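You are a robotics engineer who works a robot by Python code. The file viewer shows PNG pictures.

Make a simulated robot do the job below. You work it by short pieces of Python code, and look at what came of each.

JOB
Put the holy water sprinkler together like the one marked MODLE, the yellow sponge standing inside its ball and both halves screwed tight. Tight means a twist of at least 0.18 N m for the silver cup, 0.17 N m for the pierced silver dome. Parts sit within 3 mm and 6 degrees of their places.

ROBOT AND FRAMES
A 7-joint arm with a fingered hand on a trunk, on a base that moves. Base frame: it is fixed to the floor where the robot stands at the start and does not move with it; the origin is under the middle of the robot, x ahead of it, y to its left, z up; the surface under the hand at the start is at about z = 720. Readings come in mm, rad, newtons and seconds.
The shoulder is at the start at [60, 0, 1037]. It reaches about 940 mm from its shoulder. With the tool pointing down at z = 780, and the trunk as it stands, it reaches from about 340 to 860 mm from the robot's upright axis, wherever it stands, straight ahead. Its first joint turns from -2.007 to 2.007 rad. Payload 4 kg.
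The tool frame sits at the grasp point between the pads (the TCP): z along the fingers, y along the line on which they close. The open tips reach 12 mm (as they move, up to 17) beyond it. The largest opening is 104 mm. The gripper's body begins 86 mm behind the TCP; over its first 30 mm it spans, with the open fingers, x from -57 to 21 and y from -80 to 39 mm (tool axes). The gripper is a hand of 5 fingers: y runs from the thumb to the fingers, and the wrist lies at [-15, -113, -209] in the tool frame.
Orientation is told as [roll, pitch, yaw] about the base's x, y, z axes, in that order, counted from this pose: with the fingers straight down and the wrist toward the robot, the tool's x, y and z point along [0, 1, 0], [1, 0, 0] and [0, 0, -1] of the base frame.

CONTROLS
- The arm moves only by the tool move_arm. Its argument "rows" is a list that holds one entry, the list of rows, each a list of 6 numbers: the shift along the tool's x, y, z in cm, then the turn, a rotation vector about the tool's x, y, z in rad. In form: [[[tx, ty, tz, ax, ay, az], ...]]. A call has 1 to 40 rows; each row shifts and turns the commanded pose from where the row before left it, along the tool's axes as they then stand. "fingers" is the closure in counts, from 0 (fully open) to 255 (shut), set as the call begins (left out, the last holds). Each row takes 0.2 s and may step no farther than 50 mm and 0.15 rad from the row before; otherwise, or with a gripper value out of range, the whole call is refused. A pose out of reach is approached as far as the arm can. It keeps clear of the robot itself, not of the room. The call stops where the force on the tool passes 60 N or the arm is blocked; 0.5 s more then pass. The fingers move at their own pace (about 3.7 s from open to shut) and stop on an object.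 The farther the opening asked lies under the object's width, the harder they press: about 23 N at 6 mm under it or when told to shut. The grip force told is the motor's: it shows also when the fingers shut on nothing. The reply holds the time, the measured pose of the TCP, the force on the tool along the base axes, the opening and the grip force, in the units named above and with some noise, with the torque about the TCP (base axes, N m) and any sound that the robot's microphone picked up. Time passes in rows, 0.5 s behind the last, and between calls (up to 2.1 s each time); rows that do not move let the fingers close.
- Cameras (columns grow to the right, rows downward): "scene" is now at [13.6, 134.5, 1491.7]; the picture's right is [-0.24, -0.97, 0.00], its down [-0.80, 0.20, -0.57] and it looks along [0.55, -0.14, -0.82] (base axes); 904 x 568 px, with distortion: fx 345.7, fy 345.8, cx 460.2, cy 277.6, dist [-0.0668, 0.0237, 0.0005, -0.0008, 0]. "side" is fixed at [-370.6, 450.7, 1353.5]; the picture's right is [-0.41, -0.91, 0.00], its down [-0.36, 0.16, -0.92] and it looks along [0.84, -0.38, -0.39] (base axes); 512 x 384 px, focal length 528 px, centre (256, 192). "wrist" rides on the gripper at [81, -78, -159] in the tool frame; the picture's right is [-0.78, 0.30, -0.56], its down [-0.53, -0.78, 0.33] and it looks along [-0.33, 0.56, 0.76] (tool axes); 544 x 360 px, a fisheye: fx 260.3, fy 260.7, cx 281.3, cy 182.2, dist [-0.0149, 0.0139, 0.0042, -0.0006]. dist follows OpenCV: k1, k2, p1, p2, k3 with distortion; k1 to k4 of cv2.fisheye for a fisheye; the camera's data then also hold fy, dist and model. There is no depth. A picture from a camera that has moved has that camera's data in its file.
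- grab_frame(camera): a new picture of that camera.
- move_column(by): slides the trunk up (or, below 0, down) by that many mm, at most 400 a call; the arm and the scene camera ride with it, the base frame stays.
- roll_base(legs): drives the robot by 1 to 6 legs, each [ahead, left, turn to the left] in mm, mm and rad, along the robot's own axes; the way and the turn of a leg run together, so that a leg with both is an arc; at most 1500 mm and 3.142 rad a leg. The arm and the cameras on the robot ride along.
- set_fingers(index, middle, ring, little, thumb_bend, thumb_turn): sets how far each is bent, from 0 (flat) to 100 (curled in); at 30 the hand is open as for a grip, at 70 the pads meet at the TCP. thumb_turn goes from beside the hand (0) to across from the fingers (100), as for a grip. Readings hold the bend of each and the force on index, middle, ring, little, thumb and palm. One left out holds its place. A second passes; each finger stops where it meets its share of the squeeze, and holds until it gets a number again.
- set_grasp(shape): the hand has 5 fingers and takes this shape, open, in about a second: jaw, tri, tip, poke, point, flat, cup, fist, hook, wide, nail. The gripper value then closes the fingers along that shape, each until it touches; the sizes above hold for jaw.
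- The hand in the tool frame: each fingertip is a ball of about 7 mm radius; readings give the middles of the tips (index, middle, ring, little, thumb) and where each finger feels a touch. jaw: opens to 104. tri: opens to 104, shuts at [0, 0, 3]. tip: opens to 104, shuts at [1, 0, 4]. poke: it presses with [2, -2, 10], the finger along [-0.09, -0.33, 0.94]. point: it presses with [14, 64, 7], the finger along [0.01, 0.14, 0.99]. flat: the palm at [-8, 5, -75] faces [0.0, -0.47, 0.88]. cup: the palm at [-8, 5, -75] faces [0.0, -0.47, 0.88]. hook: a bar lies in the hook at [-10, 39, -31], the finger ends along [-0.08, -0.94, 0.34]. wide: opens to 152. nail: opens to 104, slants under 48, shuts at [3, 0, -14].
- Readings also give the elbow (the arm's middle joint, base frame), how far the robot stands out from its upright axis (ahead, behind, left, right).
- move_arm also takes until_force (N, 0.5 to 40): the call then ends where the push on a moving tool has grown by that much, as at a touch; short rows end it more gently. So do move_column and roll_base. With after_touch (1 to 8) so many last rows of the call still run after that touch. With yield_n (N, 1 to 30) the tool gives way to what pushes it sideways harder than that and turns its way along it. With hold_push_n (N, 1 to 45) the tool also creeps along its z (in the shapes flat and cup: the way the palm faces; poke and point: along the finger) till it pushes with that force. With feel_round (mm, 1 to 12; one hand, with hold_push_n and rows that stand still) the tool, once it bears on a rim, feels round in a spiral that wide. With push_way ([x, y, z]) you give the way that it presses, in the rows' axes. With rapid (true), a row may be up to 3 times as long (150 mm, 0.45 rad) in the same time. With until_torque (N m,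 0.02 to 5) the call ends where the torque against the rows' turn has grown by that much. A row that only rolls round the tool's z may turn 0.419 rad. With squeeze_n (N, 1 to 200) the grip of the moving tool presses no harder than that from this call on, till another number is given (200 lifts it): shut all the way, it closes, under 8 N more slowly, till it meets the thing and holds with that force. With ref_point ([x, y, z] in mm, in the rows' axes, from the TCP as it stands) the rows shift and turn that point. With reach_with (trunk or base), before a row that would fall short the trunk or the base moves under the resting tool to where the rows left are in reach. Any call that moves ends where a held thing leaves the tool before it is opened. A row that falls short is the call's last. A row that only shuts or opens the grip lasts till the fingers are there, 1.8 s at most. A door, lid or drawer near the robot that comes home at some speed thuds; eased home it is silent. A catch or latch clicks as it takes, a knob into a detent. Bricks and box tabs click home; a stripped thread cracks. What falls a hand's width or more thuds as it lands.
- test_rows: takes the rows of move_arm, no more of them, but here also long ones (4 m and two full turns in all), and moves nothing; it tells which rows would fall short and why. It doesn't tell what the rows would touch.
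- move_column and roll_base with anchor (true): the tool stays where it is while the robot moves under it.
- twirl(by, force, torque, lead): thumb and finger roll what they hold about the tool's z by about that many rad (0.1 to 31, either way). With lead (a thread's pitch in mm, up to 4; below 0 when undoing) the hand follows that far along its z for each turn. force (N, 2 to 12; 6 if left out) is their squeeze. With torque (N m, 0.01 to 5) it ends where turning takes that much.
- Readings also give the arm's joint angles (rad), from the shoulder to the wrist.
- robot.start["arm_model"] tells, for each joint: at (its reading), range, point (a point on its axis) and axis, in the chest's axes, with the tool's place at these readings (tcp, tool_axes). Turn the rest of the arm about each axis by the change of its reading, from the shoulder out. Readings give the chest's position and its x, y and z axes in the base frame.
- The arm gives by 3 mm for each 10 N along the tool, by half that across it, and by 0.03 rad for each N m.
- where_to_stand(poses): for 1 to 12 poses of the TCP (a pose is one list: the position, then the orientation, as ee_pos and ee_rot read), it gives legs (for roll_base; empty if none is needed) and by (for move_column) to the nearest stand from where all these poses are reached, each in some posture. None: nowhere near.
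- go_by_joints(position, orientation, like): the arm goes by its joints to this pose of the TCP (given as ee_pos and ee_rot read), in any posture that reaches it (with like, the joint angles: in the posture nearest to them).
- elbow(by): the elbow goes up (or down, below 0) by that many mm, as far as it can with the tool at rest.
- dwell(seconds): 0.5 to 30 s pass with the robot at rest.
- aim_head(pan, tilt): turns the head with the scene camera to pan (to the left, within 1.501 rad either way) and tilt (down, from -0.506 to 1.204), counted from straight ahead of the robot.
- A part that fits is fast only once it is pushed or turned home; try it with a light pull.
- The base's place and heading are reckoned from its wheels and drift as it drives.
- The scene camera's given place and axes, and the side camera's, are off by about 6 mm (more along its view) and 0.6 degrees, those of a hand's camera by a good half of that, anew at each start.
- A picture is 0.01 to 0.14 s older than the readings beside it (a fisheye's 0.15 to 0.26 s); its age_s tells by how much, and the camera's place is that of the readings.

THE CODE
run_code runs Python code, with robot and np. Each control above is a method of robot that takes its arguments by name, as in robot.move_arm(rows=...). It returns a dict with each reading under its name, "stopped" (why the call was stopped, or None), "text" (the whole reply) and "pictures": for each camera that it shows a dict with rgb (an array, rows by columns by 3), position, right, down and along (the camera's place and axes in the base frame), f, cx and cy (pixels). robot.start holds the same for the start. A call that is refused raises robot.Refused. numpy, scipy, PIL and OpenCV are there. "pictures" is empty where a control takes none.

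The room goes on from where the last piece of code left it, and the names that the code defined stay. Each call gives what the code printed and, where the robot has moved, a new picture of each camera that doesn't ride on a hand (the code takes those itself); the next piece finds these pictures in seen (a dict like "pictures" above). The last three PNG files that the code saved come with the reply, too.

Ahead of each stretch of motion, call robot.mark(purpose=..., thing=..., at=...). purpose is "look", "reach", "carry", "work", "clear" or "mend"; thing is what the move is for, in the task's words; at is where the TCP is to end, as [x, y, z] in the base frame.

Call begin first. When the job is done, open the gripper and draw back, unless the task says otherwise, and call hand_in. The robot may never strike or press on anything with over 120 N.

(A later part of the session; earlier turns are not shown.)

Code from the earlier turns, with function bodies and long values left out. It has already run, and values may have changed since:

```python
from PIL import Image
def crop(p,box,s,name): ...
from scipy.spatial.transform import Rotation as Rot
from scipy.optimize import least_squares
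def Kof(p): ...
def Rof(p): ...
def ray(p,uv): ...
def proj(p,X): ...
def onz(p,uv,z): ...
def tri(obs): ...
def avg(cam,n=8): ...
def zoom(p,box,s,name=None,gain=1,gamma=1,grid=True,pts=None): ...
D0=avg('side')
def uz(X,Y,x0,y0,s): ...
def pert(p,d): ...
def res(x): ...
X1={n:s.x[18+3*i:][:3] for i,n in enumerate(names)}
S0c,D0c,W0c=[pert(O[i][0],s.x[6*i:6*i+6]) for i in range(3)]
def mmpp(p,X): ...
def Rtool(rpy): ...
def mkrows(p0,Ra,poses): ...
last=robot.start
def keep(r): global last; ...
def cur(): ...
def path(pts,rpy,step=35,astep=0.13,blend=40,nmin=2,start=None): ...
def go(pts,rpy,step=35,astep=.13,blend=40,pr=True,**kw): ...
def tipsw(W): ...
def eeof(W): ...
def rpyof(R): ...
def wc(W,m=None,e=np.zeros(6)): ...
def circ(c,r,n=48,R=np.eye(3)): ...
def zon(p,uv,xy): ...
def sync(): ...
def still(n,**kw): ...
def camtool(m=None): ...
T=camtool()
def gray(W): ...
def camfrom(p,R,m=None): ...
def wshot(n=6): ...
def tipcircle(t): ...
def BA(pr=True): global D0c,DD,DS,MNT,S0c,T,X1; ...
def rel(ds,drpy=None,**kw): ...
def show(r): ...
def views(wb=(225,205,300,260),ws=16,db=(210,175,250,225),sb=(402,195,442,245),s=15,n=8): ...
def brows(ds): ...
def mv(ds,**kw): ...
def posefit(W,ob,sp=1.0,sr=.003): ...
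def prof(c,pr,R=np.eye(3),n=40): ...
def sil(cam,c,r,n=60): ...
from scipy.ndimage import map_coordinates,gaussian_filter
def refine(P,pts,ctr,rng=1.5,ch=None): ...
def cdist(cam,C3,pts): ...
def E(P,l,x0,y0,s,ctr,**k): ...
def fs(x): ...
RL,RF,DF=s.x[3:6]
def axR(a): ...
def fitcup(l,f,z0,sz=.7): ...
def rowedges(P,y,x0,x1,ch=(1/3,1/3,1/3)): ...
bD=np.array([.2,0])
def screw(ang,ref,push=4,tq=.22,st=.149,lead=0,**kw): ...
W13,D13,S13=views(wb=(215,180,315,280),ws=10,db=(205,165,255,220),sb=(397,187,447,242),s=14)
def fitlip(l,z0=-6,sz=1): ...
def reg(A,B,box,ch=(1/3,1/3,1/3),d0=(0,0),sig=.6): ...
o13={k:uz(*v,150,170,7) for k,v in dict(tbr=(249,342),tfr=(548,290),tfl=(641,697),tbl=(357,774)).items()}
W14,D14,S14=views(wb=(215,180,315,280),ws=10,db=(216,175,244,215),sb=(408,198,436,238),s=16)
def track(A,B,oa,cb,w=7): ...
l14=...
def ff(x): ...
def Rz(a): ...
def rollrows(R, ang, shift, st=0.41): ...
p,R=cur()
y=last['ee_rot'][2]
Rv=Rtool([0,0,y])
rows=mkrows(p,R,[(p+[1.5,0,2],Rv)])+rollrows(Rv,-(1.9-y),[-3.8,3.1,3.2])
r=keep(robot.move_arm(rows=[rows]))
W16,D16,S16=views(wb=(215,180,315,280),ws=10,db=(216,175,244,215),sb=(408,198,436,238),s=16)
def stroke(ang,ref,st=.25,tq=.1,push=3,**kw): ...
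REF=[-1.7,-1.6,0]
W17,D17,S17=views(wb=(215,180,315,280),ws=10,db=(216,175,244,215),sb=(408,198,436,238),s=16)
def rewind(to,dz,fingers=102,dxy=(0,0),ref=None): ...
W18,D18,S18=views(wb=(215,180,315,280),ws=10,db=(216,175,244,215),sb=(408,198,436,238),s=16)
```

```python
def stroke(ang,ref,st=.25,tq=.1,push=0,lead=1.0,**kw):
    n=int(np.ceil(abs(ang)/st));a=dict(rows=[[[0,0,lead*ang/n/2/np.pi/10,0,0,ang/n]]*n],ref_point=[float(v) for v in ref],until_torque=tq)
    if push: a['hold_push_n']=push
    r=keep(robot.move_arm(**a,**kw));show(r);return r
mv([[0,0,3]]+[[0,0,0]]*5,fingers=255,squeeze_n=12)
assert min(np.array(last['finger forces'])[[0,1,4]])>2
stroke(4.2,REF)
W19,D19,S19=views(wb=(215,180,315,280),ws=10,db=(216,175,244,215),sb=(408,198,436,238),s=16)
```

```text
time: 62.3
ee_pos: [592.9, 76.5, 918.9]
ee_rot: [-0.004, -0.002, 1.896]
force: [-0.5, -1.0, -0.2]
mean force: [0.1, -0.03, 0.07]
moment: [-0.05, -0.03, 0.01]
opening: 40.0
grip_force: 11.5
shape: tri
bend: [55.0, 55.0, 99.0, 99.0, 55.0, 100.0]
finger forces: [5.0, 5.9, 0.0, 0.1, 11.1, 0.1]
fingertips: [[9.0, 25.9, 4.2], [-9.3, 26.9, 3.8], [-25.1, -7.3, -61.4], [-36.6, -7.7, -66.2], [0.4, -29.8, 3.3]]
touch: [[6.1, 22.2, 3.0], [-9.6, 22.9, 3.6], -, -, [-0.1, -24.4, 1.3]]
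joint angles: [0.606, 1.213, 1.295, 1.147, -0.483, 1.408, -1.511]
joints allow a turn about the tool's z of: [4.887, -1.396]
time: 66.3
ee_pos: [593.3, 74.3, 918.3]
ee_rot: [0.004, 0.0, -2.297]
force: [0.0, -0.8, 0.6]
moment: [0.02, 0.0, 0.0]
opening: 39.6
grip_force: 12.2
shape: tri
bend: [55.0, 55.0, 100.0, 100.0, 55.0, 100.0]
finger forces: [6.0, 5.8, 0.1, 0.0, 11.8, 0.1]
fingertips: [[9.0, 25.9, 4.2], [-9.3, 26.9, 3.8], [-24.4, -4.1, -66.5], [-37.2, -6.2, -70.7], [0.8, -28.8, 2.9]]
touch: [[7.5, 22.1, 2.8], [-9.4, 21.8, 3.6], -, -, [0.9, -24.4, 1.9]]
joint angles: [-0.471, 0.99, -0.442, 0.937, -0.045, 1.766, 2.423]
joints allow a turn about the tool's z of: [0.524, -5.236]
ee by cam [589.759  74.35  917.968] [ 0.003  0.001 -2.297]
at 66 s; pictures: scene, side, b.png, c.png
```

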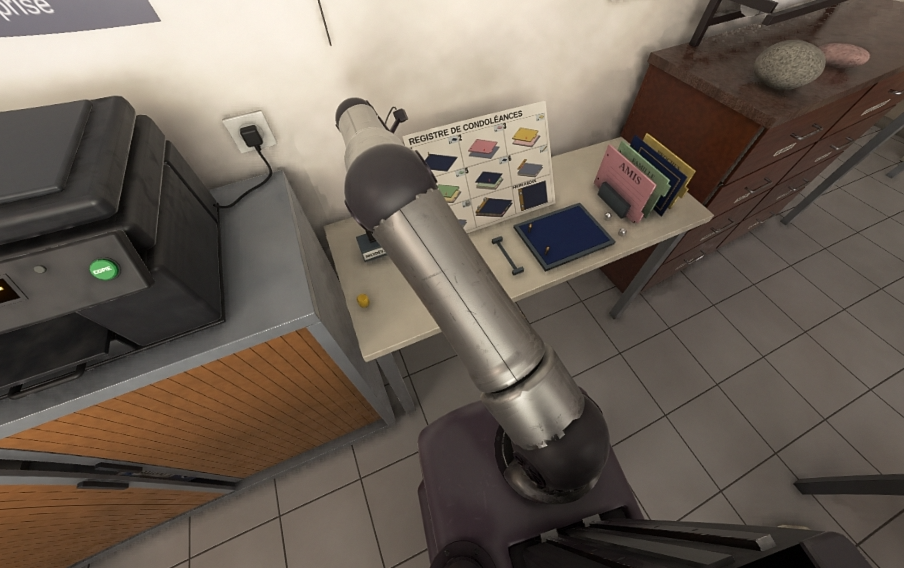

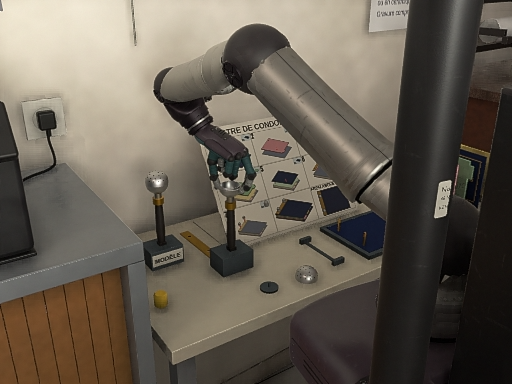

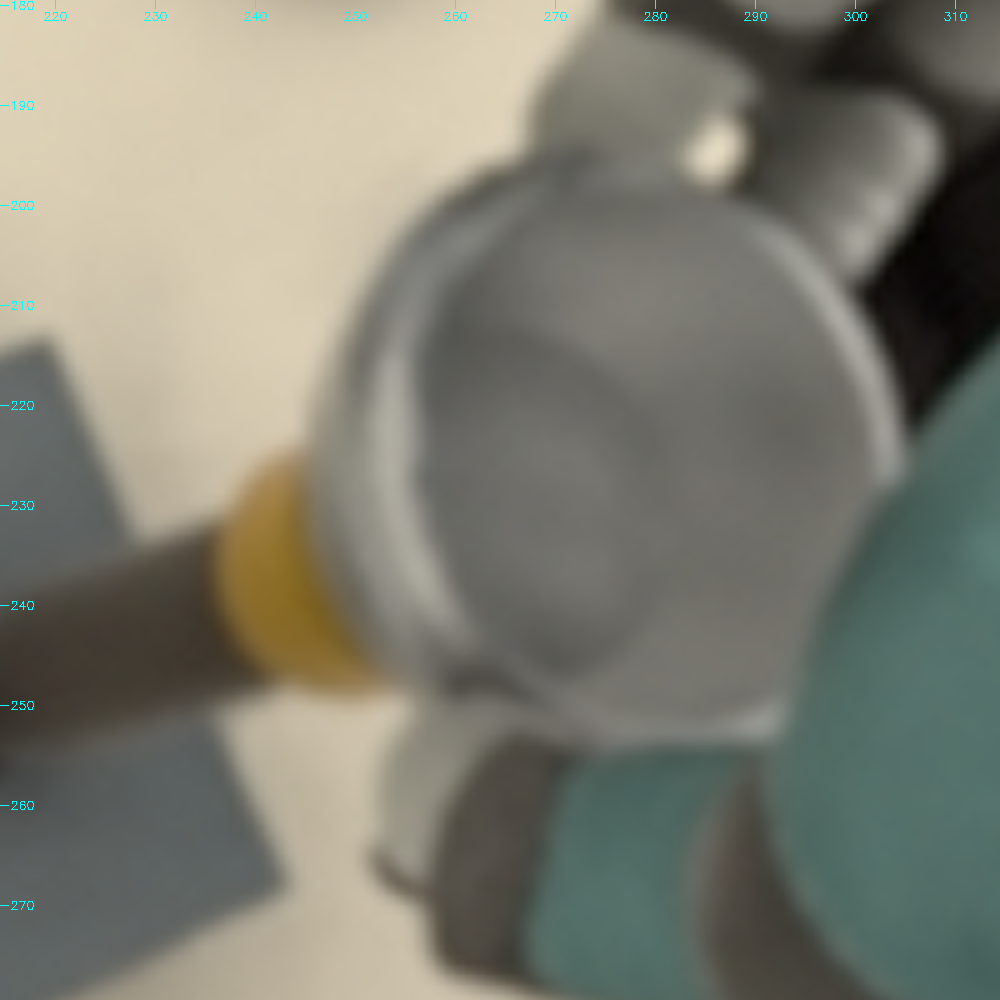

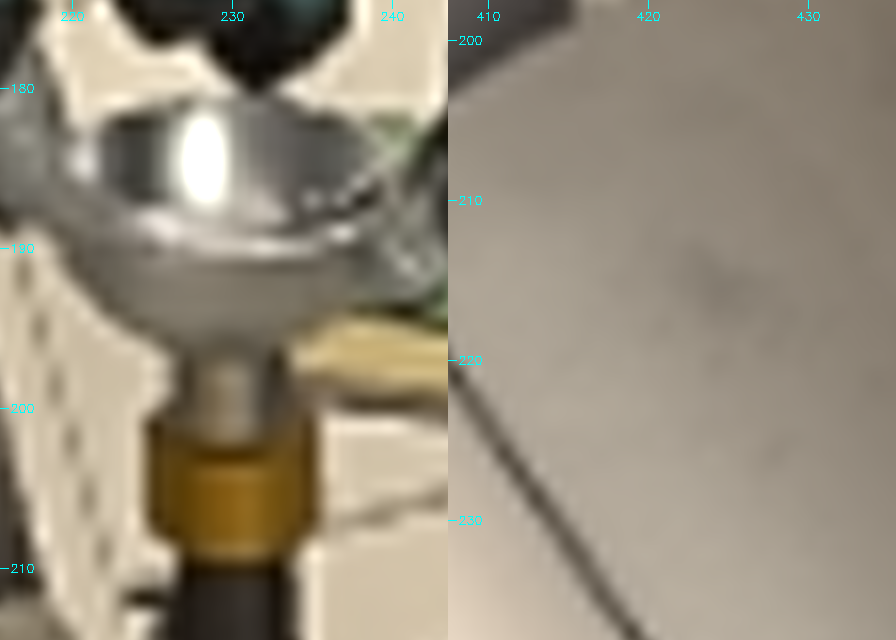

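```python
for nm,D in [('0',D0),('14',D14),('16',D16),('17',D17),('18',D18),('19',D19)]:
    print(nm)
    for y in range(192,206): print(y,rowedges(D,y,220,241))
Image.fromarray(np.hstack([zoom(D,(218,177,242,213),14,gain=1.7) for D in (D14,D16,D18,D19)]+[zoom(D19,(146,172,170,208),14,gain=1.7)])).save('a.png')
```

```text
0
192 [142 142 142 143 143 149  75  65  75  93  98  98  96  95  94  93  92  91  91  92  92]
193 [142 142 142 142 143 147 114  73  67  43  31  40  45  51  59  80  95  93  97  98  97]
194 [142 141 142 142 142 143 147 153 159 112  86 135 111  92  83  56  43  41  40  43  42]
195 [141 140 140 142 141 140 142 144 125 114  87 121 121 123 124 128 130 130 128 115 108]
196 [142 141 140 141 141 140 142 143 108 124 122 122 119 117 118 118 118 118 119 120 122]
197 [142 140 140 141 140 141 143 105  78  77  93 107 112 117 125 126 124 122 120 119 118]
198 [142 140 139 140 140 140 144 139  55 108 120  73  69  80  78  74  79  94 103 107 122]
199 [141 139 139 140 140 140 141 123  96 160 131  77  53  50  50  62  74  70  73  79  80]
200 [140 139 139 139 140 140 140 141 144 146  83  99 152 143 134 103  81  70  51  51  50]
201 [120 140 139 139 140 139 138 137 143 138  75  95 149 141 142 146 150 151 153 153 156]
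202 [102 141 138 140 139 139 137 138 147  85  61  63 148 137 136 139 139 139 139 140 142]
203 [115 140 139 139 139 138 136 137 151  59  46  72 150 137 135 136 137 137 137 137 138]
204 [133 128 138 139 138 139 136 138 153  46  54  60 152 137 135 137 137 136 136 137 138]
205 [140 109 139 138 138 138 138 141 155  68  55  70 156 143 137 137 137 138 138 139 142]
14
192 [69 64 71 78 81 83 85 85 85 86 85 83 82 80 79 79 76 72 63 67 64]
193 [130  67  69  79  82  85  84  84  84  84  83  82  83  84  84  79  78  76  77  70  78]
194 [134 114  72  75  82  84  86  86  83  81  81  83  83  83  82  80  76  77  50  47  55]
195 [131 138 119  73  74  78  81  81  82  81  79  77  78  79  77  74  76 109 124 111 102]
196 [130 133 134 126 103  85  70  68  66  66  65  67  74  75  96 101 121 117 116 116 117]
197 [132 132 130 135 136 145  88  58  57  59  63  67  56  47 121 126 122 117 116 116 113]
198 [132 130 131 132 131 140  87  50  48  66  87  77  54  46  76  75  78  92 102 104 117]
199 [132 130 130 132 131 141  88  51  50  62  85  76  55  51  56  65  72  67  71  77  78]
200 [130 129 130 134 138 147  92  70  50  62  84  75  55  55  95 119  85  70  50  50  48]
201 [114 132 131 135 126  59  69  70  50  62  85  77  56  52  49  90 156 151 151 151 153]
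202 [ 96 132 133 137 103  51  50  54  51  65  85  70  50  45  42  52 154 140 138 139 138]
203 [110 132 133 139 113  52  49  49  43  40  38  39  39  42  43  45 155 138 135 135 136]
204 [127 122 132 138 114  45  45  47  41  45  40  44  48  49  54  50 155 138 136 136 137]
205 [135 103 134 140 115  45  43  41  44  56  64  68  58  51  51  48 139 141 138 140 140]
16
192 [95 57 58 65 68 74 77 79 81 80 80 79 78 80 80 81 83 84 84 83 89]
193 [88 67 58 63 70 76 78 80 80 81 80 80 80 81 79 82 84 87 89 92 90]
194 [87 85 90 63 68 74 78 80 81 80 80 80 80 81 80 80 80 84 53 40 40]
195 [ 78  79 107  94  70  70  67  71  71  71  71  71  69  74  77  76  91 109 116 104 100]
196 [ 72 103 127 129 132 122  69  58  59  56  57  58  62  63  75 104 113 110 111 110 113]
197 [120 124 124 124 123 126  71  42  62  66  76  74  60  32  90 123 116 113 111 109 110]
198 [125 120 120 121 119 128  89  37  64  66  81  83  53  36  61  73  74  87  96  99 113]
199 [123 120 121 122 123 127 101  48  64  66  79  83  52  41  48  65  73  65  68  74  75]
200 [120 119 120 123 127 135  71  45  64  65  77  82  53  48  46  95  83  68  48  48  46]
201 [107 123 122 125 133  70  40  53  66  66  81  83  57  49  39  46 135 146 145 143 145]
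202 [ 91 124 123 125 122  44  40  45  46  59  97  81  36  39  41  38 112 135 131 130 133]
203 [104 123 123 126 125  47  41  38  37  28  29  26  26  38  44  37 110 135 128 128 129]
204 [120 112 124 126 138  50  45  46  47  44  49  55  59  52  46  37 109 135 129 129 129]
205 [128  97 126 127 138  51  44  46  48  52  59  66  60  48  44  42 112 134 130 132 132]
17
192 [62 63 71 72 75 78 79 80 83 84 82 83 82 80 78 72 69 68 43 61 68]
193 [96 62 68 75 78 83 84 84 84 84 84 85 82 82 78 77 70 62 46 66 77]
194 [143  95  64  73  79  84  84  85  85  84  85  84  83  83  78  75  69  57  38  50  70]
195 [138 144  86  70  75  81  85  86  86  85  86  85  83  82  77  72  70 111  90  45  49]
196 [134 137 143 111  73  77  75  79  75  74  73  74  74  76  75  77 106 124 125  99  28]
197 [136 133 137 140 144 139  69  67  68  68  68  72  78  60 110 131 126 121 120 126 112]
198 [135 133 134 134 135 148  87  49  56  65  82  77  59  33  78  77  79  92 101 106 121]
199 [136 133 135 135 133 146  87  45  51  64  85  75  61  35  59  66  75  69  72  79  79]
200 [134 133 134 135 138 149  90  47  51  64  84  75  61  46 107 121  85  70  51  50  48]
201 [117 136 136 138 145 101  71  47  51  63  84  78  61  47  46  96 158 152 152 152 155]
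202 [ 97 136 137 139 111  55  64  52  56  69  88  85  62  44  32  46 156 141 139 138 141]
203 [111 135 136 142 117  56  56  47  38  45  46  28  27  33  33  42 158 139 137 137 137]
204 [129 124 135 143 117  47  45  48  41  33  24  34  33  47  53  43 139 139 136 137 138]
205 [136 107 137 144 118  46  42  43  50  57  67  70  60  52  49  45 138 141 138 139 141]
18
192 [57 93 52 57 65 68 71 74 80 81 82 81 79 80 79 80 80 87 85 75 91]
193 [105 116  51  54  67  71  74  76  78  78  80  79  81  82  81  84  83  88  85  91  92]
194 [102 116  84  54  64  70  74  77  78  80  81  81  82  82  81  82  82  86  58  41  40]
195 [ 90  85 140  81  65  65  70  73  71  72  73  73  75  77  76  75  77 103 118 105 101]
196 [ 94  86 110 114 106  83  61  63  63  62  62  65  69  74  81  97 117 112 112 111 114]
197 [ 82  83 116 118 121 122  90  58  46  51  54  58  45  54  97 124 119 114 113 111 111]
198 [104 122 116 116 118 121  89  58  49  61  79  78  42  56  67  73  75  88  97 100 113]
199 [129 128 118 116 119 120  95  54  53  57  76  79  38  54  57  66  72  65  69  75  76]
200 [128 126 121 123 128 130  70  56  53  56  74  78  39  53  53  96  84  69  49  49  46]
201 [110 126 123 126 134  71  46  57  57  61  76  81  46  53  44  47 137 148 147 146 146]
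202 [ 94 127 126 129 125  44  41  48  51  60  73  69  45  43  43  39 115 137 132 132 133]
203 [105 126 126 130 126  44  41  38  40  32  27  24  28  40  42  42 114 136 130 130 130]
204 [123 117 125 131 128  43  41  47  43  41  46  51  54  45  38  40 115 136 130 130 131]
205 [131 100 126 130 147  40  40  47  44  48  54  63  54  43  37  37 113 136 132 132 134]
19
192 [96 61 65 70 76 83 86 88 88 86 83 80 78 78 78 75 78 74 66 72 77]
193 [141  96  61  69  77  82  85  86  86  85  83  82  81  80  80  74  77  76  78  72  72]
194 [136 142  84  66  75  83  85  86  87  86  83  82  81  79  79  73  73  76  56  53  33]
195 [134 136 142 105  70  71  74  79  78  74  73  74  73  74  70  73  97 112 123 113 105]
196 [133 132 135 141 132 100  63  63  65  60  58  60  65  65  94 103 122 117 118 118 119]
197 [133 132 133 135 138 147 104  52  57  63  69  63  52  36 109 130 124 119 119 118 116]
198 [135 132 133 134 135 142 102  43  59  79  94  80  48  37  73  78  79  93 102 106 119]
199 [136 133 133 135 138 147 104  45  59  73  88  80  48  42  58  69  78  68  72  78  80]
200 [132 132 135 137 144 114  56  46  59  72  86  80  48  48  53  69  96  72  51  51  49]
201 [116 134 134 139 131  44  47  51  63  77  91  82  52  50  54  54 144 154 154 153 155]
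202 [ 98 135 136 140 137  43  39  39  48  64  72  61  46  48  53  48 138 143 140 139 140]
203 [112 136 136 140 137  49  42  39  32  29  30  31  40  50  46  46 138 142 136 137 137]
204 [129 124 135 140 137  48  43  40  51  60  66  69  60  52  48  47 139 143 138 137 138]
205 [137 107 136 140 137  48  41  39  47  54  60  65  57  49  48  48 121 143 138 140 142]
at 66 s; pictures: a.png
```

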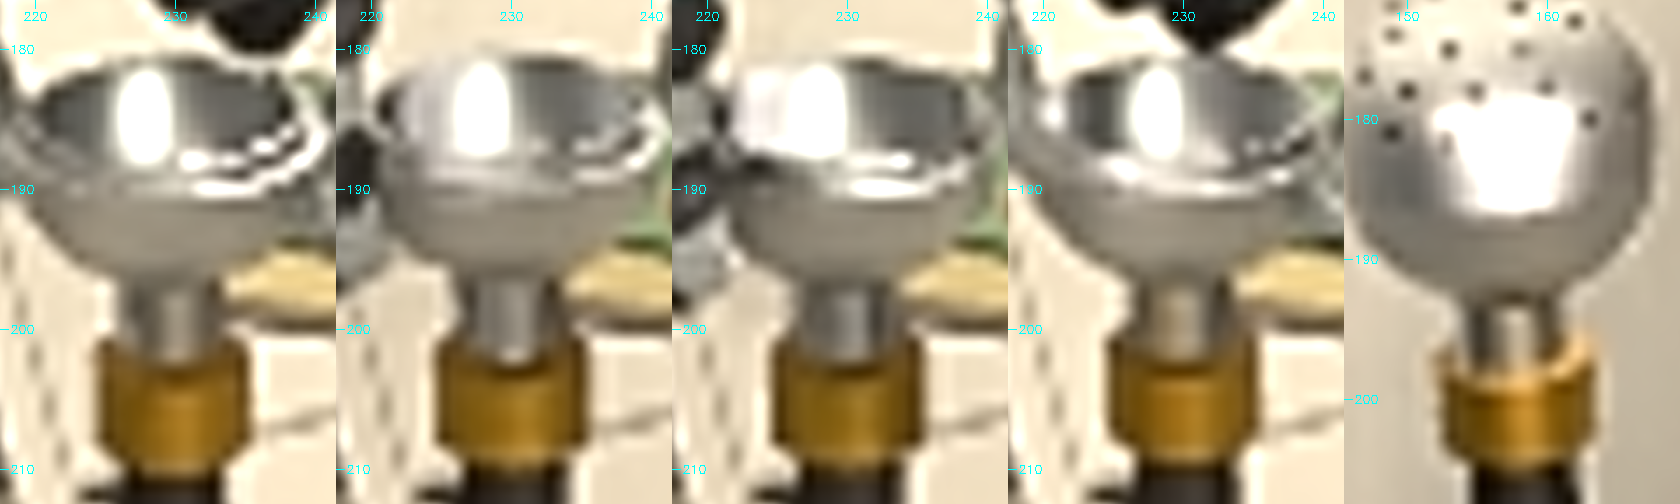

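```python
def lipfit(W,D,l,dl,xneck):
    ob=track(W13,W,o13,camfrom(W['rd'][0]+[-2.5,0,0],W['rd'][1]),w=5);posefit(W,ob,sp=2,sr=.002);C_=camfrom(*W['fit'])
    def ff(x):
        Q=axR(x[3:5]);C=circ(x[:3],RL,120,Q)
        return np.r_[cdist(C_,C,l)/.4,cdist(D0c,C,dl+bD)/.4,(proj(D0c,x[:3]-35*Q[:,2])[0]-bD[0]-xneck)/.2,x[3:5]/.03]
    s=least_squares(ff,[591,76,925,0,0],loss='soft_l1');print('LIP',s.x,s.fun.round(1));return C_
l17=E(W17,[(740,198),(800,228),(860,285),(915,370),(502,420),(515,335),(550,262),(510,500),(530,580),(575,665)],215,180,10,(720,450))
d17=E(D17,[(125,125),(160,116),(310,122),(345,138),(372,165),(110,212),(160,224),(260,212)],216,175,16,(220,168),rng=.8)
C17=lipfit(W17,D17,l17,d17,229.7)
l19=E(W19,[(740,230),(790,270),(835,330),(865,410),(414,420),(425,330),(470,260),(420,500),(445,580),(560,705),(680,727),(750,712)],215,180,10,(645,460))
d19=E(D19,[(100,135),(135,113),(175,103),(310,110),(350,130),(378,160),(340,200),(290,215),(160,208),(110,195)],216,175,16,(230,158),rng=.8)
C19=lipfit(W19,D19,l19,d19,229.95)
for W,C_,pts,c in [(W17,C17,[(255,565),(265,510),(295,472),(262,620),(290,665),(335,693),(385,702)],(375,575)),(W19,C19,[(215,565),(225,510),(255,472),(222,620),(250,665),(295,693),(345,702)],(335,575))]:
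    ce=E(W,pts,215,180,10,c,ch=(1,0,-1))
    s2=least_squares(lambda x:cdist(C_,circ([x[0],x[1],870.4],12.3,120),ce),[592,76]);print('collar',s2.x)
for xy in ([680.3,212.2],[591.9,75.7]): print(proj(D0c,[[*xy,870.4],[*xy,900]]))
```

```text
pose err [-5.409 -1.507 -8.98  -0.001  0.004 -0.   ] [-4.9  5.1 -5.2 -0.6  3.6 -2.5  6.   4.4  1.7 -8.  -2.7 -0.8 -4.5 -0.4  1.8 -0.2]
LIP [591.583  75.978 922.247  -0.005  -0.02 ] [ 0.7  0.6 -0.3 -1.   0.8 -0.5  0.4 -1.2 -2.4  2.7 -0.4  0.3 -0.8 -0.4 -0.8  1.  -0.5 -2.1  0.1 -0.2 -0.7]
pose err [-2.632  0.015  0.825  0.002 -0.     0.01 ] [-2.9  1.7 -4.5 -0.7  0.2 -4.8  5.4 -1.1  1.3  4.1 -1.3  0.   0.4  1.2 -0.   5. ]
LIP [591.574  75.499 924.149   0.009   0.051] [ 1.7  1.2  0.6  0.5 -1.3  1.2  0.7  0.6  0.7  1.8  0.2  0.4 -0.4  1.1  1.4 -0.1 -0.7  0.4  1.7  2.1  0.6  0.2  0.8  0.3  1.7]
collar [590.621  74.576]
collar [590.032  75.317]
[[157.947 202.49 ]
 [156.972 190.164]]
[[230.166 207.226]
 [229.915 194.705]]
at 66 s; pictures: none, as the robot has not moved
```

```python
def edgefit(W,d0=(0,0,0),sp=2.5,sr=.002):
    e=np.r_[d0,0,0,0.];g=W['rgbf'].mean(2)
    cam=lambda e:camfrom(W['rd'][0]+e[:3],Rot.from_rotvec(e[3:]).as_matrix()@W['rd'][1])
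    top=[X1[n] for n in ['tfl','tfr','tbr','tbl']];bot=[q*[1,1,0]+[0,0,723.4] for q in top];ctr=np.mean(top,0)
    for it,rng in enumerate([4,2]):
        C=cam(e);obs=[]
        for i in range(4):
            a,b=top[i],top[(i+1)%4];m=(a+b)/2
            if (C['position']-m)[:2]@(m-ctr)[:2]>0: a,b=bot[i],bot[(i+1)%4]
            for t in np.linspace(.1,.9,12):
                X=a+(b-a)*t;u=proj(C,X);d=proj(C,X+(b-a)*.01)-u;n=np.array([d[1],-d[0]])/np.linalg.norm(d)
                if n@(u-proj(C,ctr))<0:n=-n
                s=np.arange(-rng-1,rng+1.05,.1);v=map_coordinates(g,[u[1]+s*n[1],u[0]+s*n[0]],order=3);dd=v[20:]-v[:-20];k=dd.argmax()
                if 0<k<len(dd)-1 and dd[k]>14: obs.append((X,u+n*s[k+10],n))
        XX,U,N=[np.array(z) for z in zip(*obs)]
        s=least_squares(lambda e:np.r_[((proj(cam(e),XX)-U)*N).sum(1)/.8,e[:3]/[sp,sp,1],e[3:]/sr],e,loss='cauchy');e=s.x
    print('edgefit',e,len(XX),np.median(np.abs(s.fun[:-6])))
    W['fit']=(W['rd'][0]+e[:3],Rot.from_rotvec(e[3:]).as_matrix()@W['rd'][1]);return cam(e)
d14=E(D14,[(76,165),(100,130),(150,106),(250,100),(320,113),(366,150),(345,190),(290,208),(160,215),(105,198)],216,175,16,(220,158),rng=.8)
for W,l,dl,xn,pts,c in [(W14,l14,d14,229.7,[(221,560),(230,505),(255,468),(228,620),(255,665),(300,695),(350,707)],(340,575)),(W17,l17,d17,229.7,[(255,565),(265,510),(295,472),(262,620),(290,665),(335,693),(385,702)],(375,575)),(W19,l19,d19,229.95,[(215,565),(225,510),(255,472),(222,620),(250,665),(295,693),(345,702)],(335,575))]:
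    C_=edgefit(W,(-2.5,0,0))
    def ff(x):
        Q=axR(x[3:5]);C=circ(x[:3],RL,120,Q)
        return np.r_[cdist(C_,C,l)/.4,cdist(D0c,C,dl+bD)/.4,(proj(D0c,x[:3]-35*Q[:,2])[0]-bD[0]-xn)/.2,x[3:5]/.03]
    s=least_squares(ff,[591,76,925,0,0],loss='soft_l1');print('LIP',s.x)
    ce=E(W,pts,215,180,10,c,ch=(1,0,-1))
    s2=least_squares(lambda x:cdist(C_,circ([x[0],x[1],870.4],12.3,120),ce),[592,76]);print('collar',s2.x)
```

```text
edgefit [-4.291 -0.508 -4.012 -0.     0.     0.   ] 29 0.21645132112355048
LIP [591.431  76.674 924.411  -0.016  -0.043]
collar [590.806  75.794]
edgefit [-4.128 -0.481 -6.399  0.     0.     0.001] 33 0.7301290171279147
LIP [591.16   76.597 922.572  -0.013  -0.011]
collar [590.739  75.601]
edgefit [-3.52  -0.528 -4.368  0.     0.     0.001] 33 0.4047878105468062
LIP [593.405  74.941 922.943  -0.      0.015]
collar [591.578  74.817]
at 66 s; pictures: none, as the robot has not moved
```

```python
rewind(1.9,3.0,dxy=(-.5,0))
W20,D20,S20=views(wb=(215,180,315,280),ws=10,db=(216,175,244,215),sb=(408,198,436,238),s=16)
print(reg(D18,D20,(224,189,240,198)),reg(D18,D20,(222,205,238,213)),reg(S18,S20,(410,203,432,222)),reg(S18,S20,(415,226,430,235)))
Image.fromarray(np.hstack([zoom(S,(408,198,436,238),16,gain=1.2) for S in (S16,S18,S20)])).save('a.png')
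still(1,fingers=255,squeeze_n=14)
assert min(np.array(last['finger forces'])[[0,1,4]])>1.5
stroke(4.2,REF,push=2.5,lead=0)
W21,D21,S21=views(wb=(215,180,315,280),ws=10,db=(216,175,244,215),sb=(408,198,436,238),s=16)
```

```text
61.6 [0.0, 0.0, 0.1, 0.0, 0.0, 0.1]
time: 71.7
ee_pos: [590.8, 75.0, 922.7]
ee_rot: [-0.006, -0.002, 1.891]
force: [0.3, 0.1, 0.2]
moment: [-0.02, -0.02, 0.02]
opening: 61.6
grip_force: 0.1
shape: tri
bend: [46.0, 46.0, 95.0, 96.0, 47.0, 99.0]
finger forces: [0.1, 0.1, 0.0, 0.1, 0.1, 0.0]
fingertips: [[8.4, 38.5, 3.9], [-9.3, 37.9, 4.0], [-25.3, -6.2, -54.7], [-36.6, -7.9, -61.8], [0.0, -39.0, 3.2]]
joint angles: [0.585, 1.134, 1.176, 1.154, -0.353, 1.377, -1.573]
joints allow a turn about the tool's z of: [4.887, -1.396]
ee by cam [590.957  78.074 922.07 ] [-0.005 -0.003  1.891]
(array([-0.7 ,  0.14]), np.float64(12.3)) (array([ 0.  , -0.01]), np.float64(3.1)) (array([-0.07,  0.31]), np.float64(9.5)) (array([-0.06,  0.13]), np.float64(2.1))
time: 73.5
ee_pos: [592.2, 76.3, 926.6]
ee_rot: [-0.004, -0.004, 1.891]
force: [0.4, -0.3, 7.4]
mean force: [0.04, 0.13, 2.16]
moment: [0.01, 0.01, 0.02]
opening: 35.9
grip_force: 12.5
shape: tri
bend: [60.0, 57.0, 99.0, 100.0, 56.0, 100.0]
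finger forces: [3.3, 4.5, 0.1, 0.0, 17.3, 0.1]
fingertips: [[7.6, 21.1, 3.3], [-8.6, 24.3, 3.7], [-24.4, -8.4, -62.2], [-36.2, -7.9, -67.2], [-0.3, -23.6, 1.2]]
touch: [[8.3, 21.5, 8.5], [-5.6, 22.1, 10.0], -, -, [-0.6, -24.2, 9.7]]
joint angles: [0.583, 1.133, 1.178, 1.147, -0.349, 1.384, -1.569]
joints allow a turn about the tool's z of: [4.887, -1.396]
time: 77.7
ee_pos: [593.1, 73.4, 925.7]
ee_rot: [0.001, -0.002, -2.307]
force: [1.4, -0.2, 1.3]
moment: [0.0, -0.03, 0.02]
opening: 33.1
grip_force: 14.3
shape: tri
bend: [59.0, 56.0, 100.0, 100.0, 58.0, 100.0]
finger forces: [7.7, 5.1, 0.0, 0.1, 14.0, 0.1]
fingertips: [[7.6, 21.1, 3.3], [-9.0, 24.7, 4.1], [-24.9, -4.8, -65.0], [-37.6, -5.6, -70.2], [-0.1, -22.5, 1.6]]
touch: [[6.8, 21.0, 10.2], [-5.5, 22.9, 10.4], -, -, [0.7, -24.5, 11.3]]
joint angles: [-0.576, 1.051, -0.735, 0.92, 0.161, 1.798, 2.304]
joints allow a turn about the tool's z of: [0.524, -5.236]
ee by cam [591.662  72.619 925.068] [ 0.001 -0.002 -2.308]
at 78 s; pictures: scene, side, a.png, b.png, c.png
```

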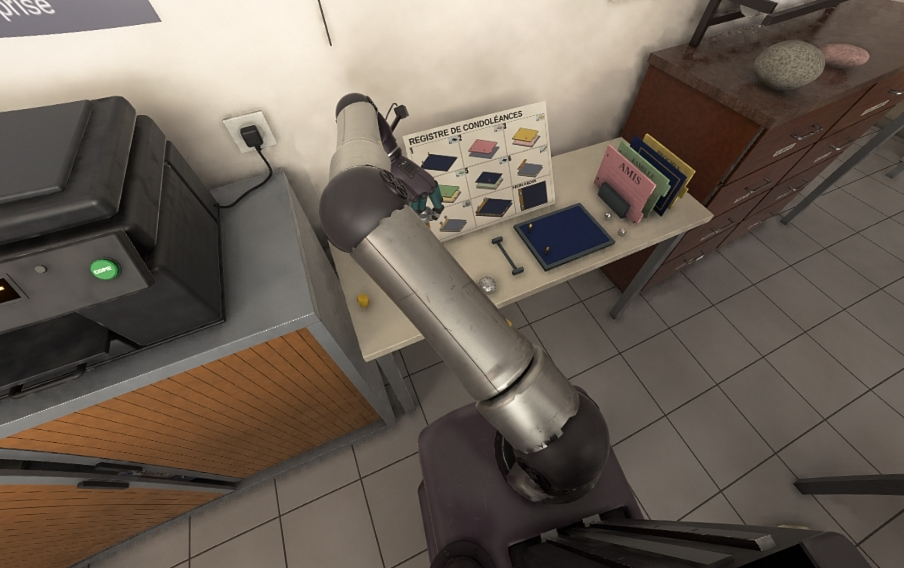

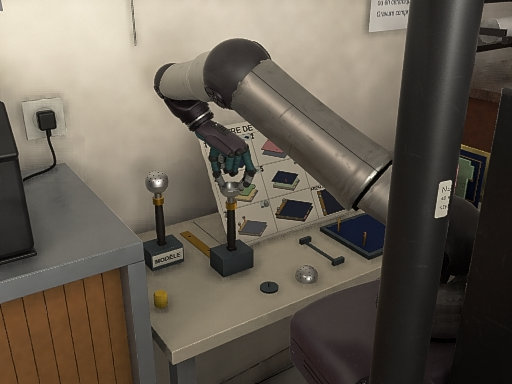

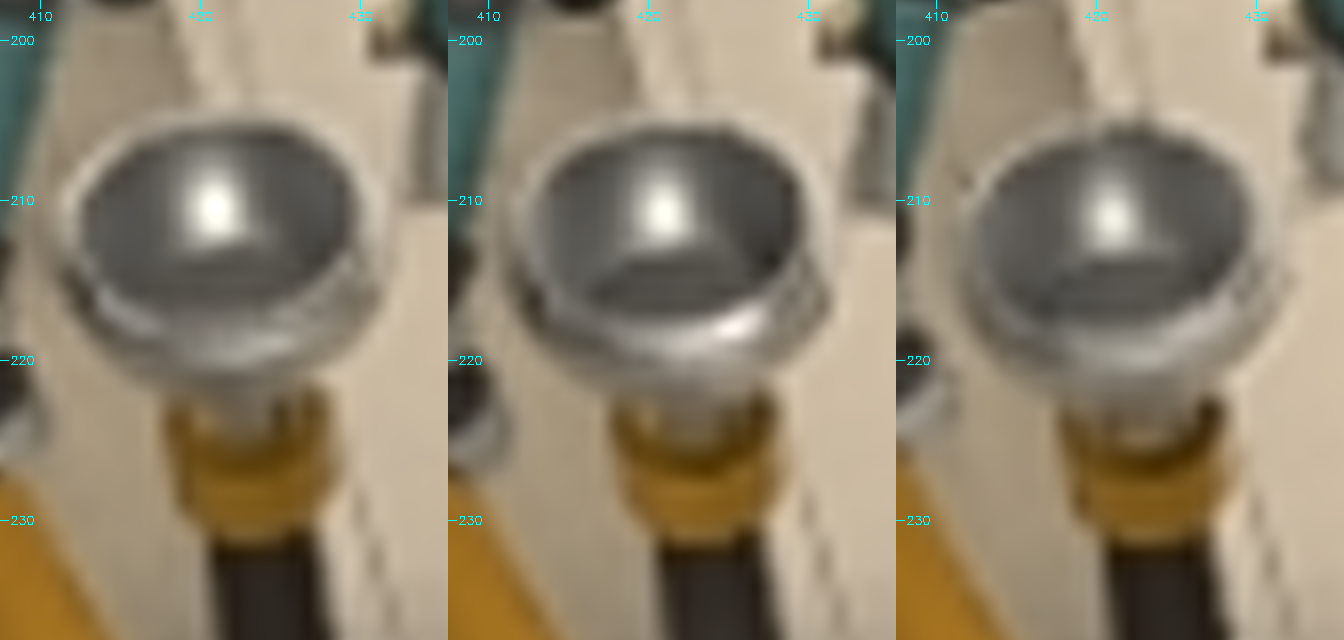

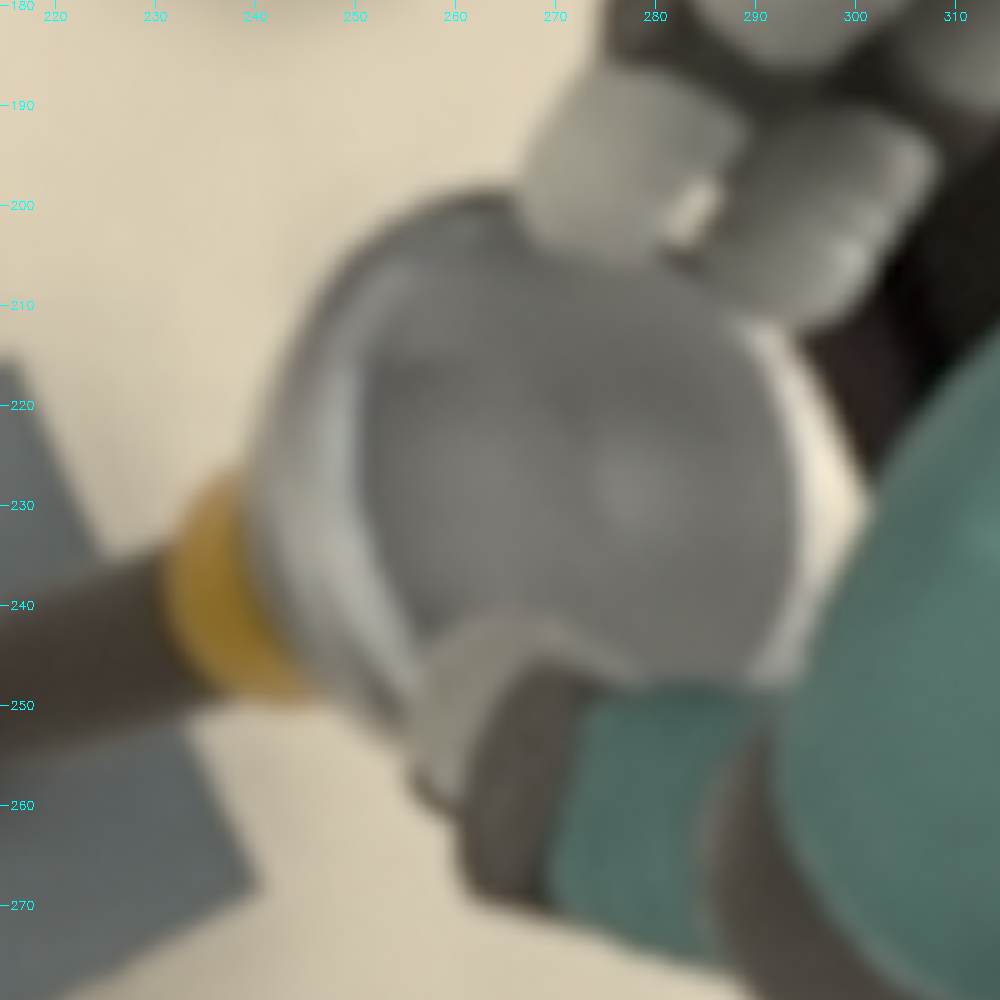

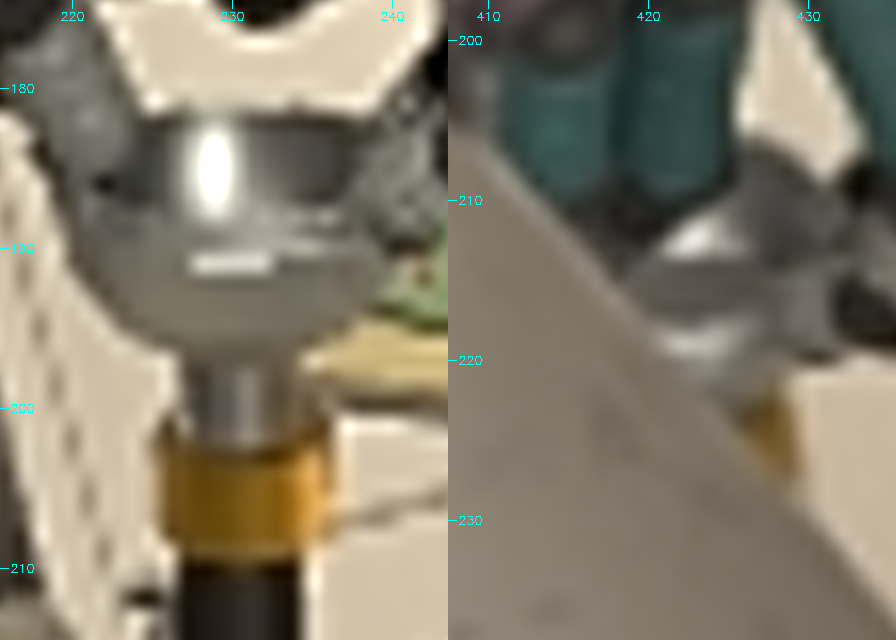

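```python
zoom(S21,(480,295,540,345),10,'z.png')
rewind(1.9,-7.0,dxy=(0,.6))
W22,D22,S22=views(wb=(215,180,315,280),ws=10,db=(216,175,244,215),sb=(408,198,436,238),s=16)
print(reg(S20,S22,(410,203,432,222)),reg(S20,S22,(415,226,430,235)))
zoom(S21,(480,295,540,345),10,'a.png')
```

```text
62.2 [0.0, 0.0, 0.0, 0.0, 0.0, 0.0]
time: 82.7
ee_pos: [592.5, 75.5, 920.6]
ee_rot: [0.001, -0.003, 1.903]
force: [-1.2, 0.4, -0.6]
moment: [0.0, -0.01, 0.03]
opening: 62.0
grip_force: 0.1
shape: tri
bend: [46.0, 46.0, 95.0, 96.0, 47.0, 99.0]
finger forces: [0.0, 0.1, 0.0, 0.0, 0.1, 0.0]
fingertips: [[8.5, 37.5, 3.7], [-9.3, 38.9, 3.9], [-24.7, -7.2, -55.0], [-37.4, -8.2, -62.6], [0.4, -39.6, 2.6]]
joint angles: [0.501, 1.023, 0.92, 1.147, -0.113, 1.353, -1.719]
joints allow a turn about the tool's z of: [4.887, -1.396]
ee by cam [591.293  77.505 917.562] [-0.001 -0.003  1.901]
(array([0.33, 0.3 ]), np.float64(7.7)) (array([ 0.34, -0.07]), np.float64(4.3))
at 83 s; pictures: scene, side, b.png, c.png, a.png
```

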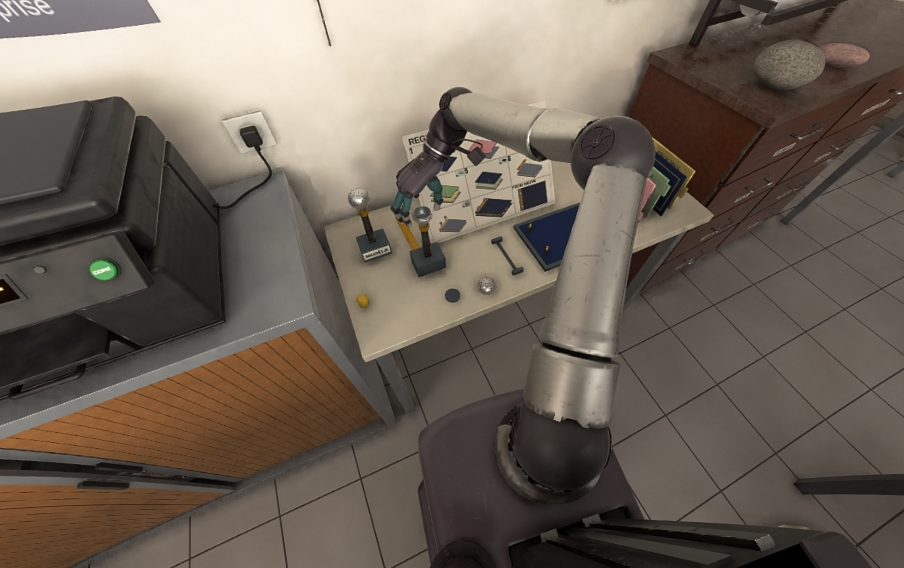

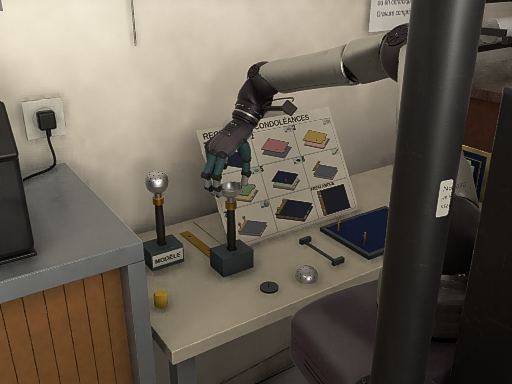

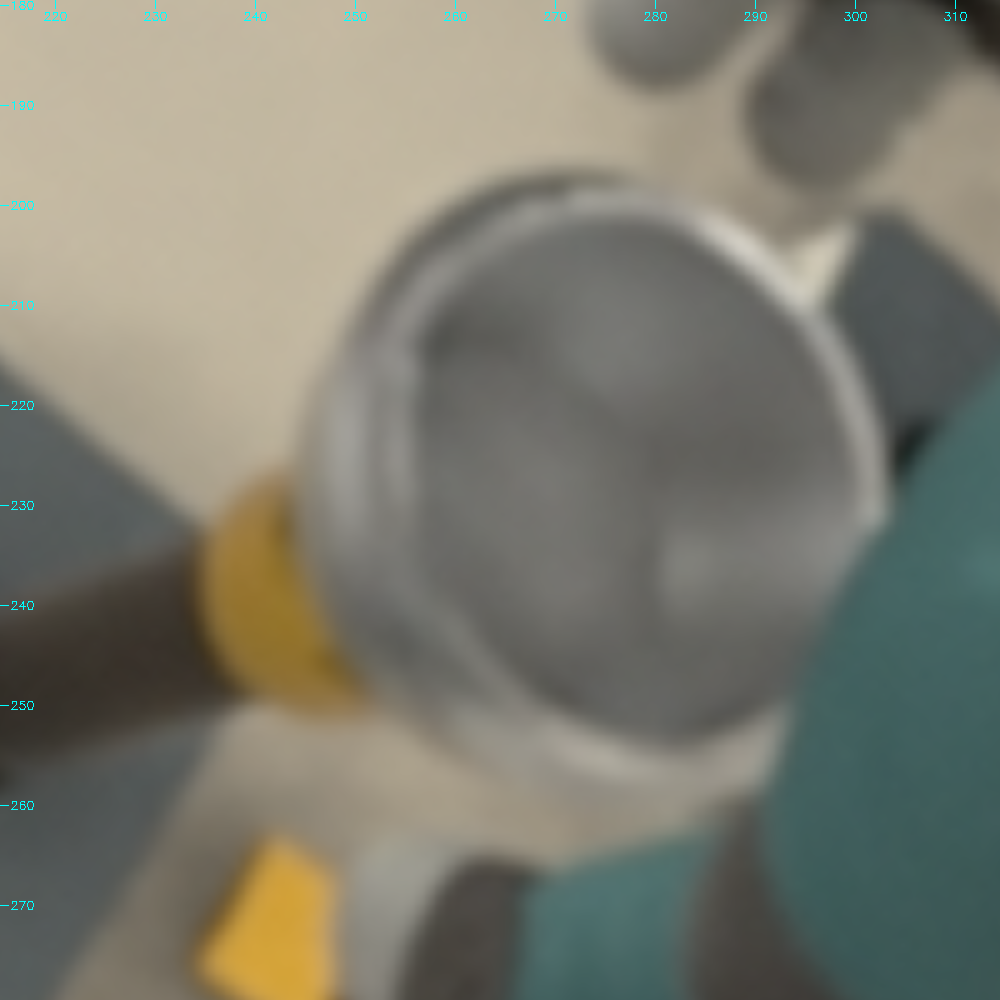

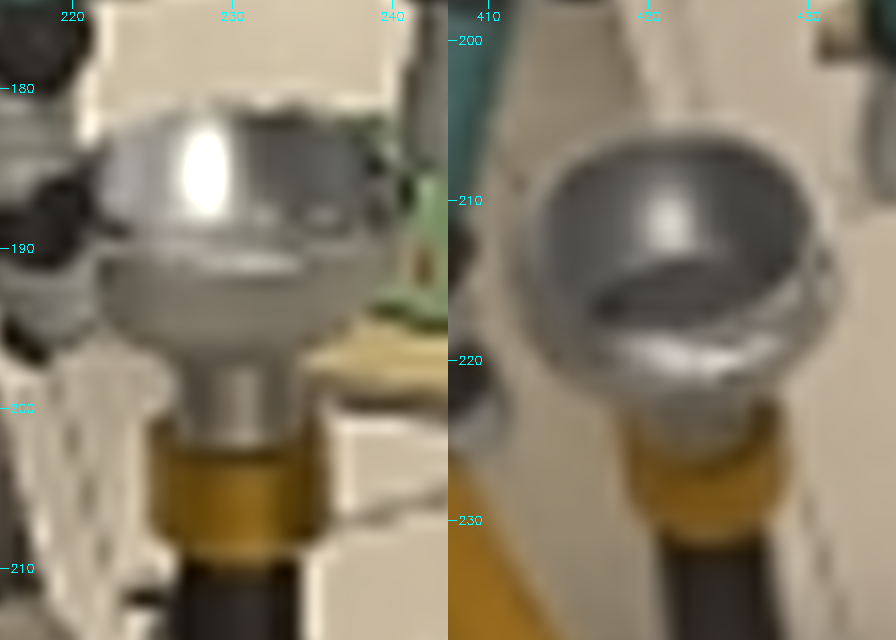

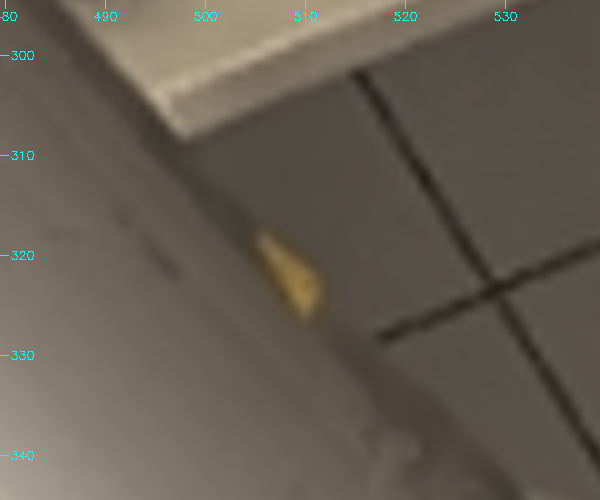

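```python
mv([[0,0,-3]]+[[0,0,0]]*6,fingers=255,squeeze_n=16)
assert min(np.array(last['finger forces'])[[0,1,4]])>2 and abs(last['force'][2])<3
stroke(4.2,REF,st=.175,tq=.1)
W23,D23,S23=views(wb=(215,180,315,280),ws=10,db=(216,175,244,215),sb=(408,198,436,238),s=16)
```

```text
time: 84.7
ee_pos: [591.1, 76.1, 915.2]
ee_rot: [0.001, -0.003, 1.903]
force: [0.0, -0.1, 0.1]
mean force: [-0.08, -0.07, 0.09]
moment: [0.0, 0.0, -0.01]
opening: 38.2
grip_force: 15.6
shape: tri
bend: [56.0, 55.0, 100.0, 100.0, 55.0, 100.0]
finger forces: [6.8, 7.5, 0.0, 0.0, 14.5, 0.1]
fingertips: [[9.7, 25.2, 3.7], [-8.8, 27.2, 4.3], [-24.8, -7.8, -62.2], [-36.4, -8.6, -66.8], [0.3, -28.9, 2.7]]
touch: [[7.0, 20.7, 3.4], [-8.0, 22.7, 2.8], -, -, [-1.3, -22.7, 1.3]]
joint angles: [0.497, 1.028, 0.916, 1.15, -0.115, 1.342, -1.721]
joints allow a turn about the tool's z of: [4.887, -1.396]
time: 90.3
ee_pos: [594.6, 73.8, 915.9]
ee_rot: [0.0, -0.004, -2.3]
force: [0.4, -0.6, 0.4]
moment: [0.04, -0.01, 0.02]
opening: 36.3
grip_force: 16.1
shape: tri
bend: [56.0, 55.0, 100.0, 100.0, 56.0, 100.0]
finger forces: [7.3, 8.8, 0.1, 0.0, 14.8, 0.1]
fingertips: [[7.8, 25.1, 3.4], [-8.1, 25.8, 4.4], [-25.1, -3.8, -64.9], [-37.3, -5.3, -69.9], [-0.8, -27.6, 3.0]]
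touch: [[6.5, 21.4, 3.1], [-8.0, 22.0, 2.6], -, -, [-2.7, -22.9, 2.2]]
joint angles: [-0.677, 1.175, -1.054, 0.929, 0.415, 1.817, 2.169]
joints allow a turn about the tool's z of: [0.698, -5.585]
ee by cam [593.033  74.039 914.788] [ 0.001 -0.004 -2.301]
at 90 s; pictures: scene, side, b.png, c.png
```

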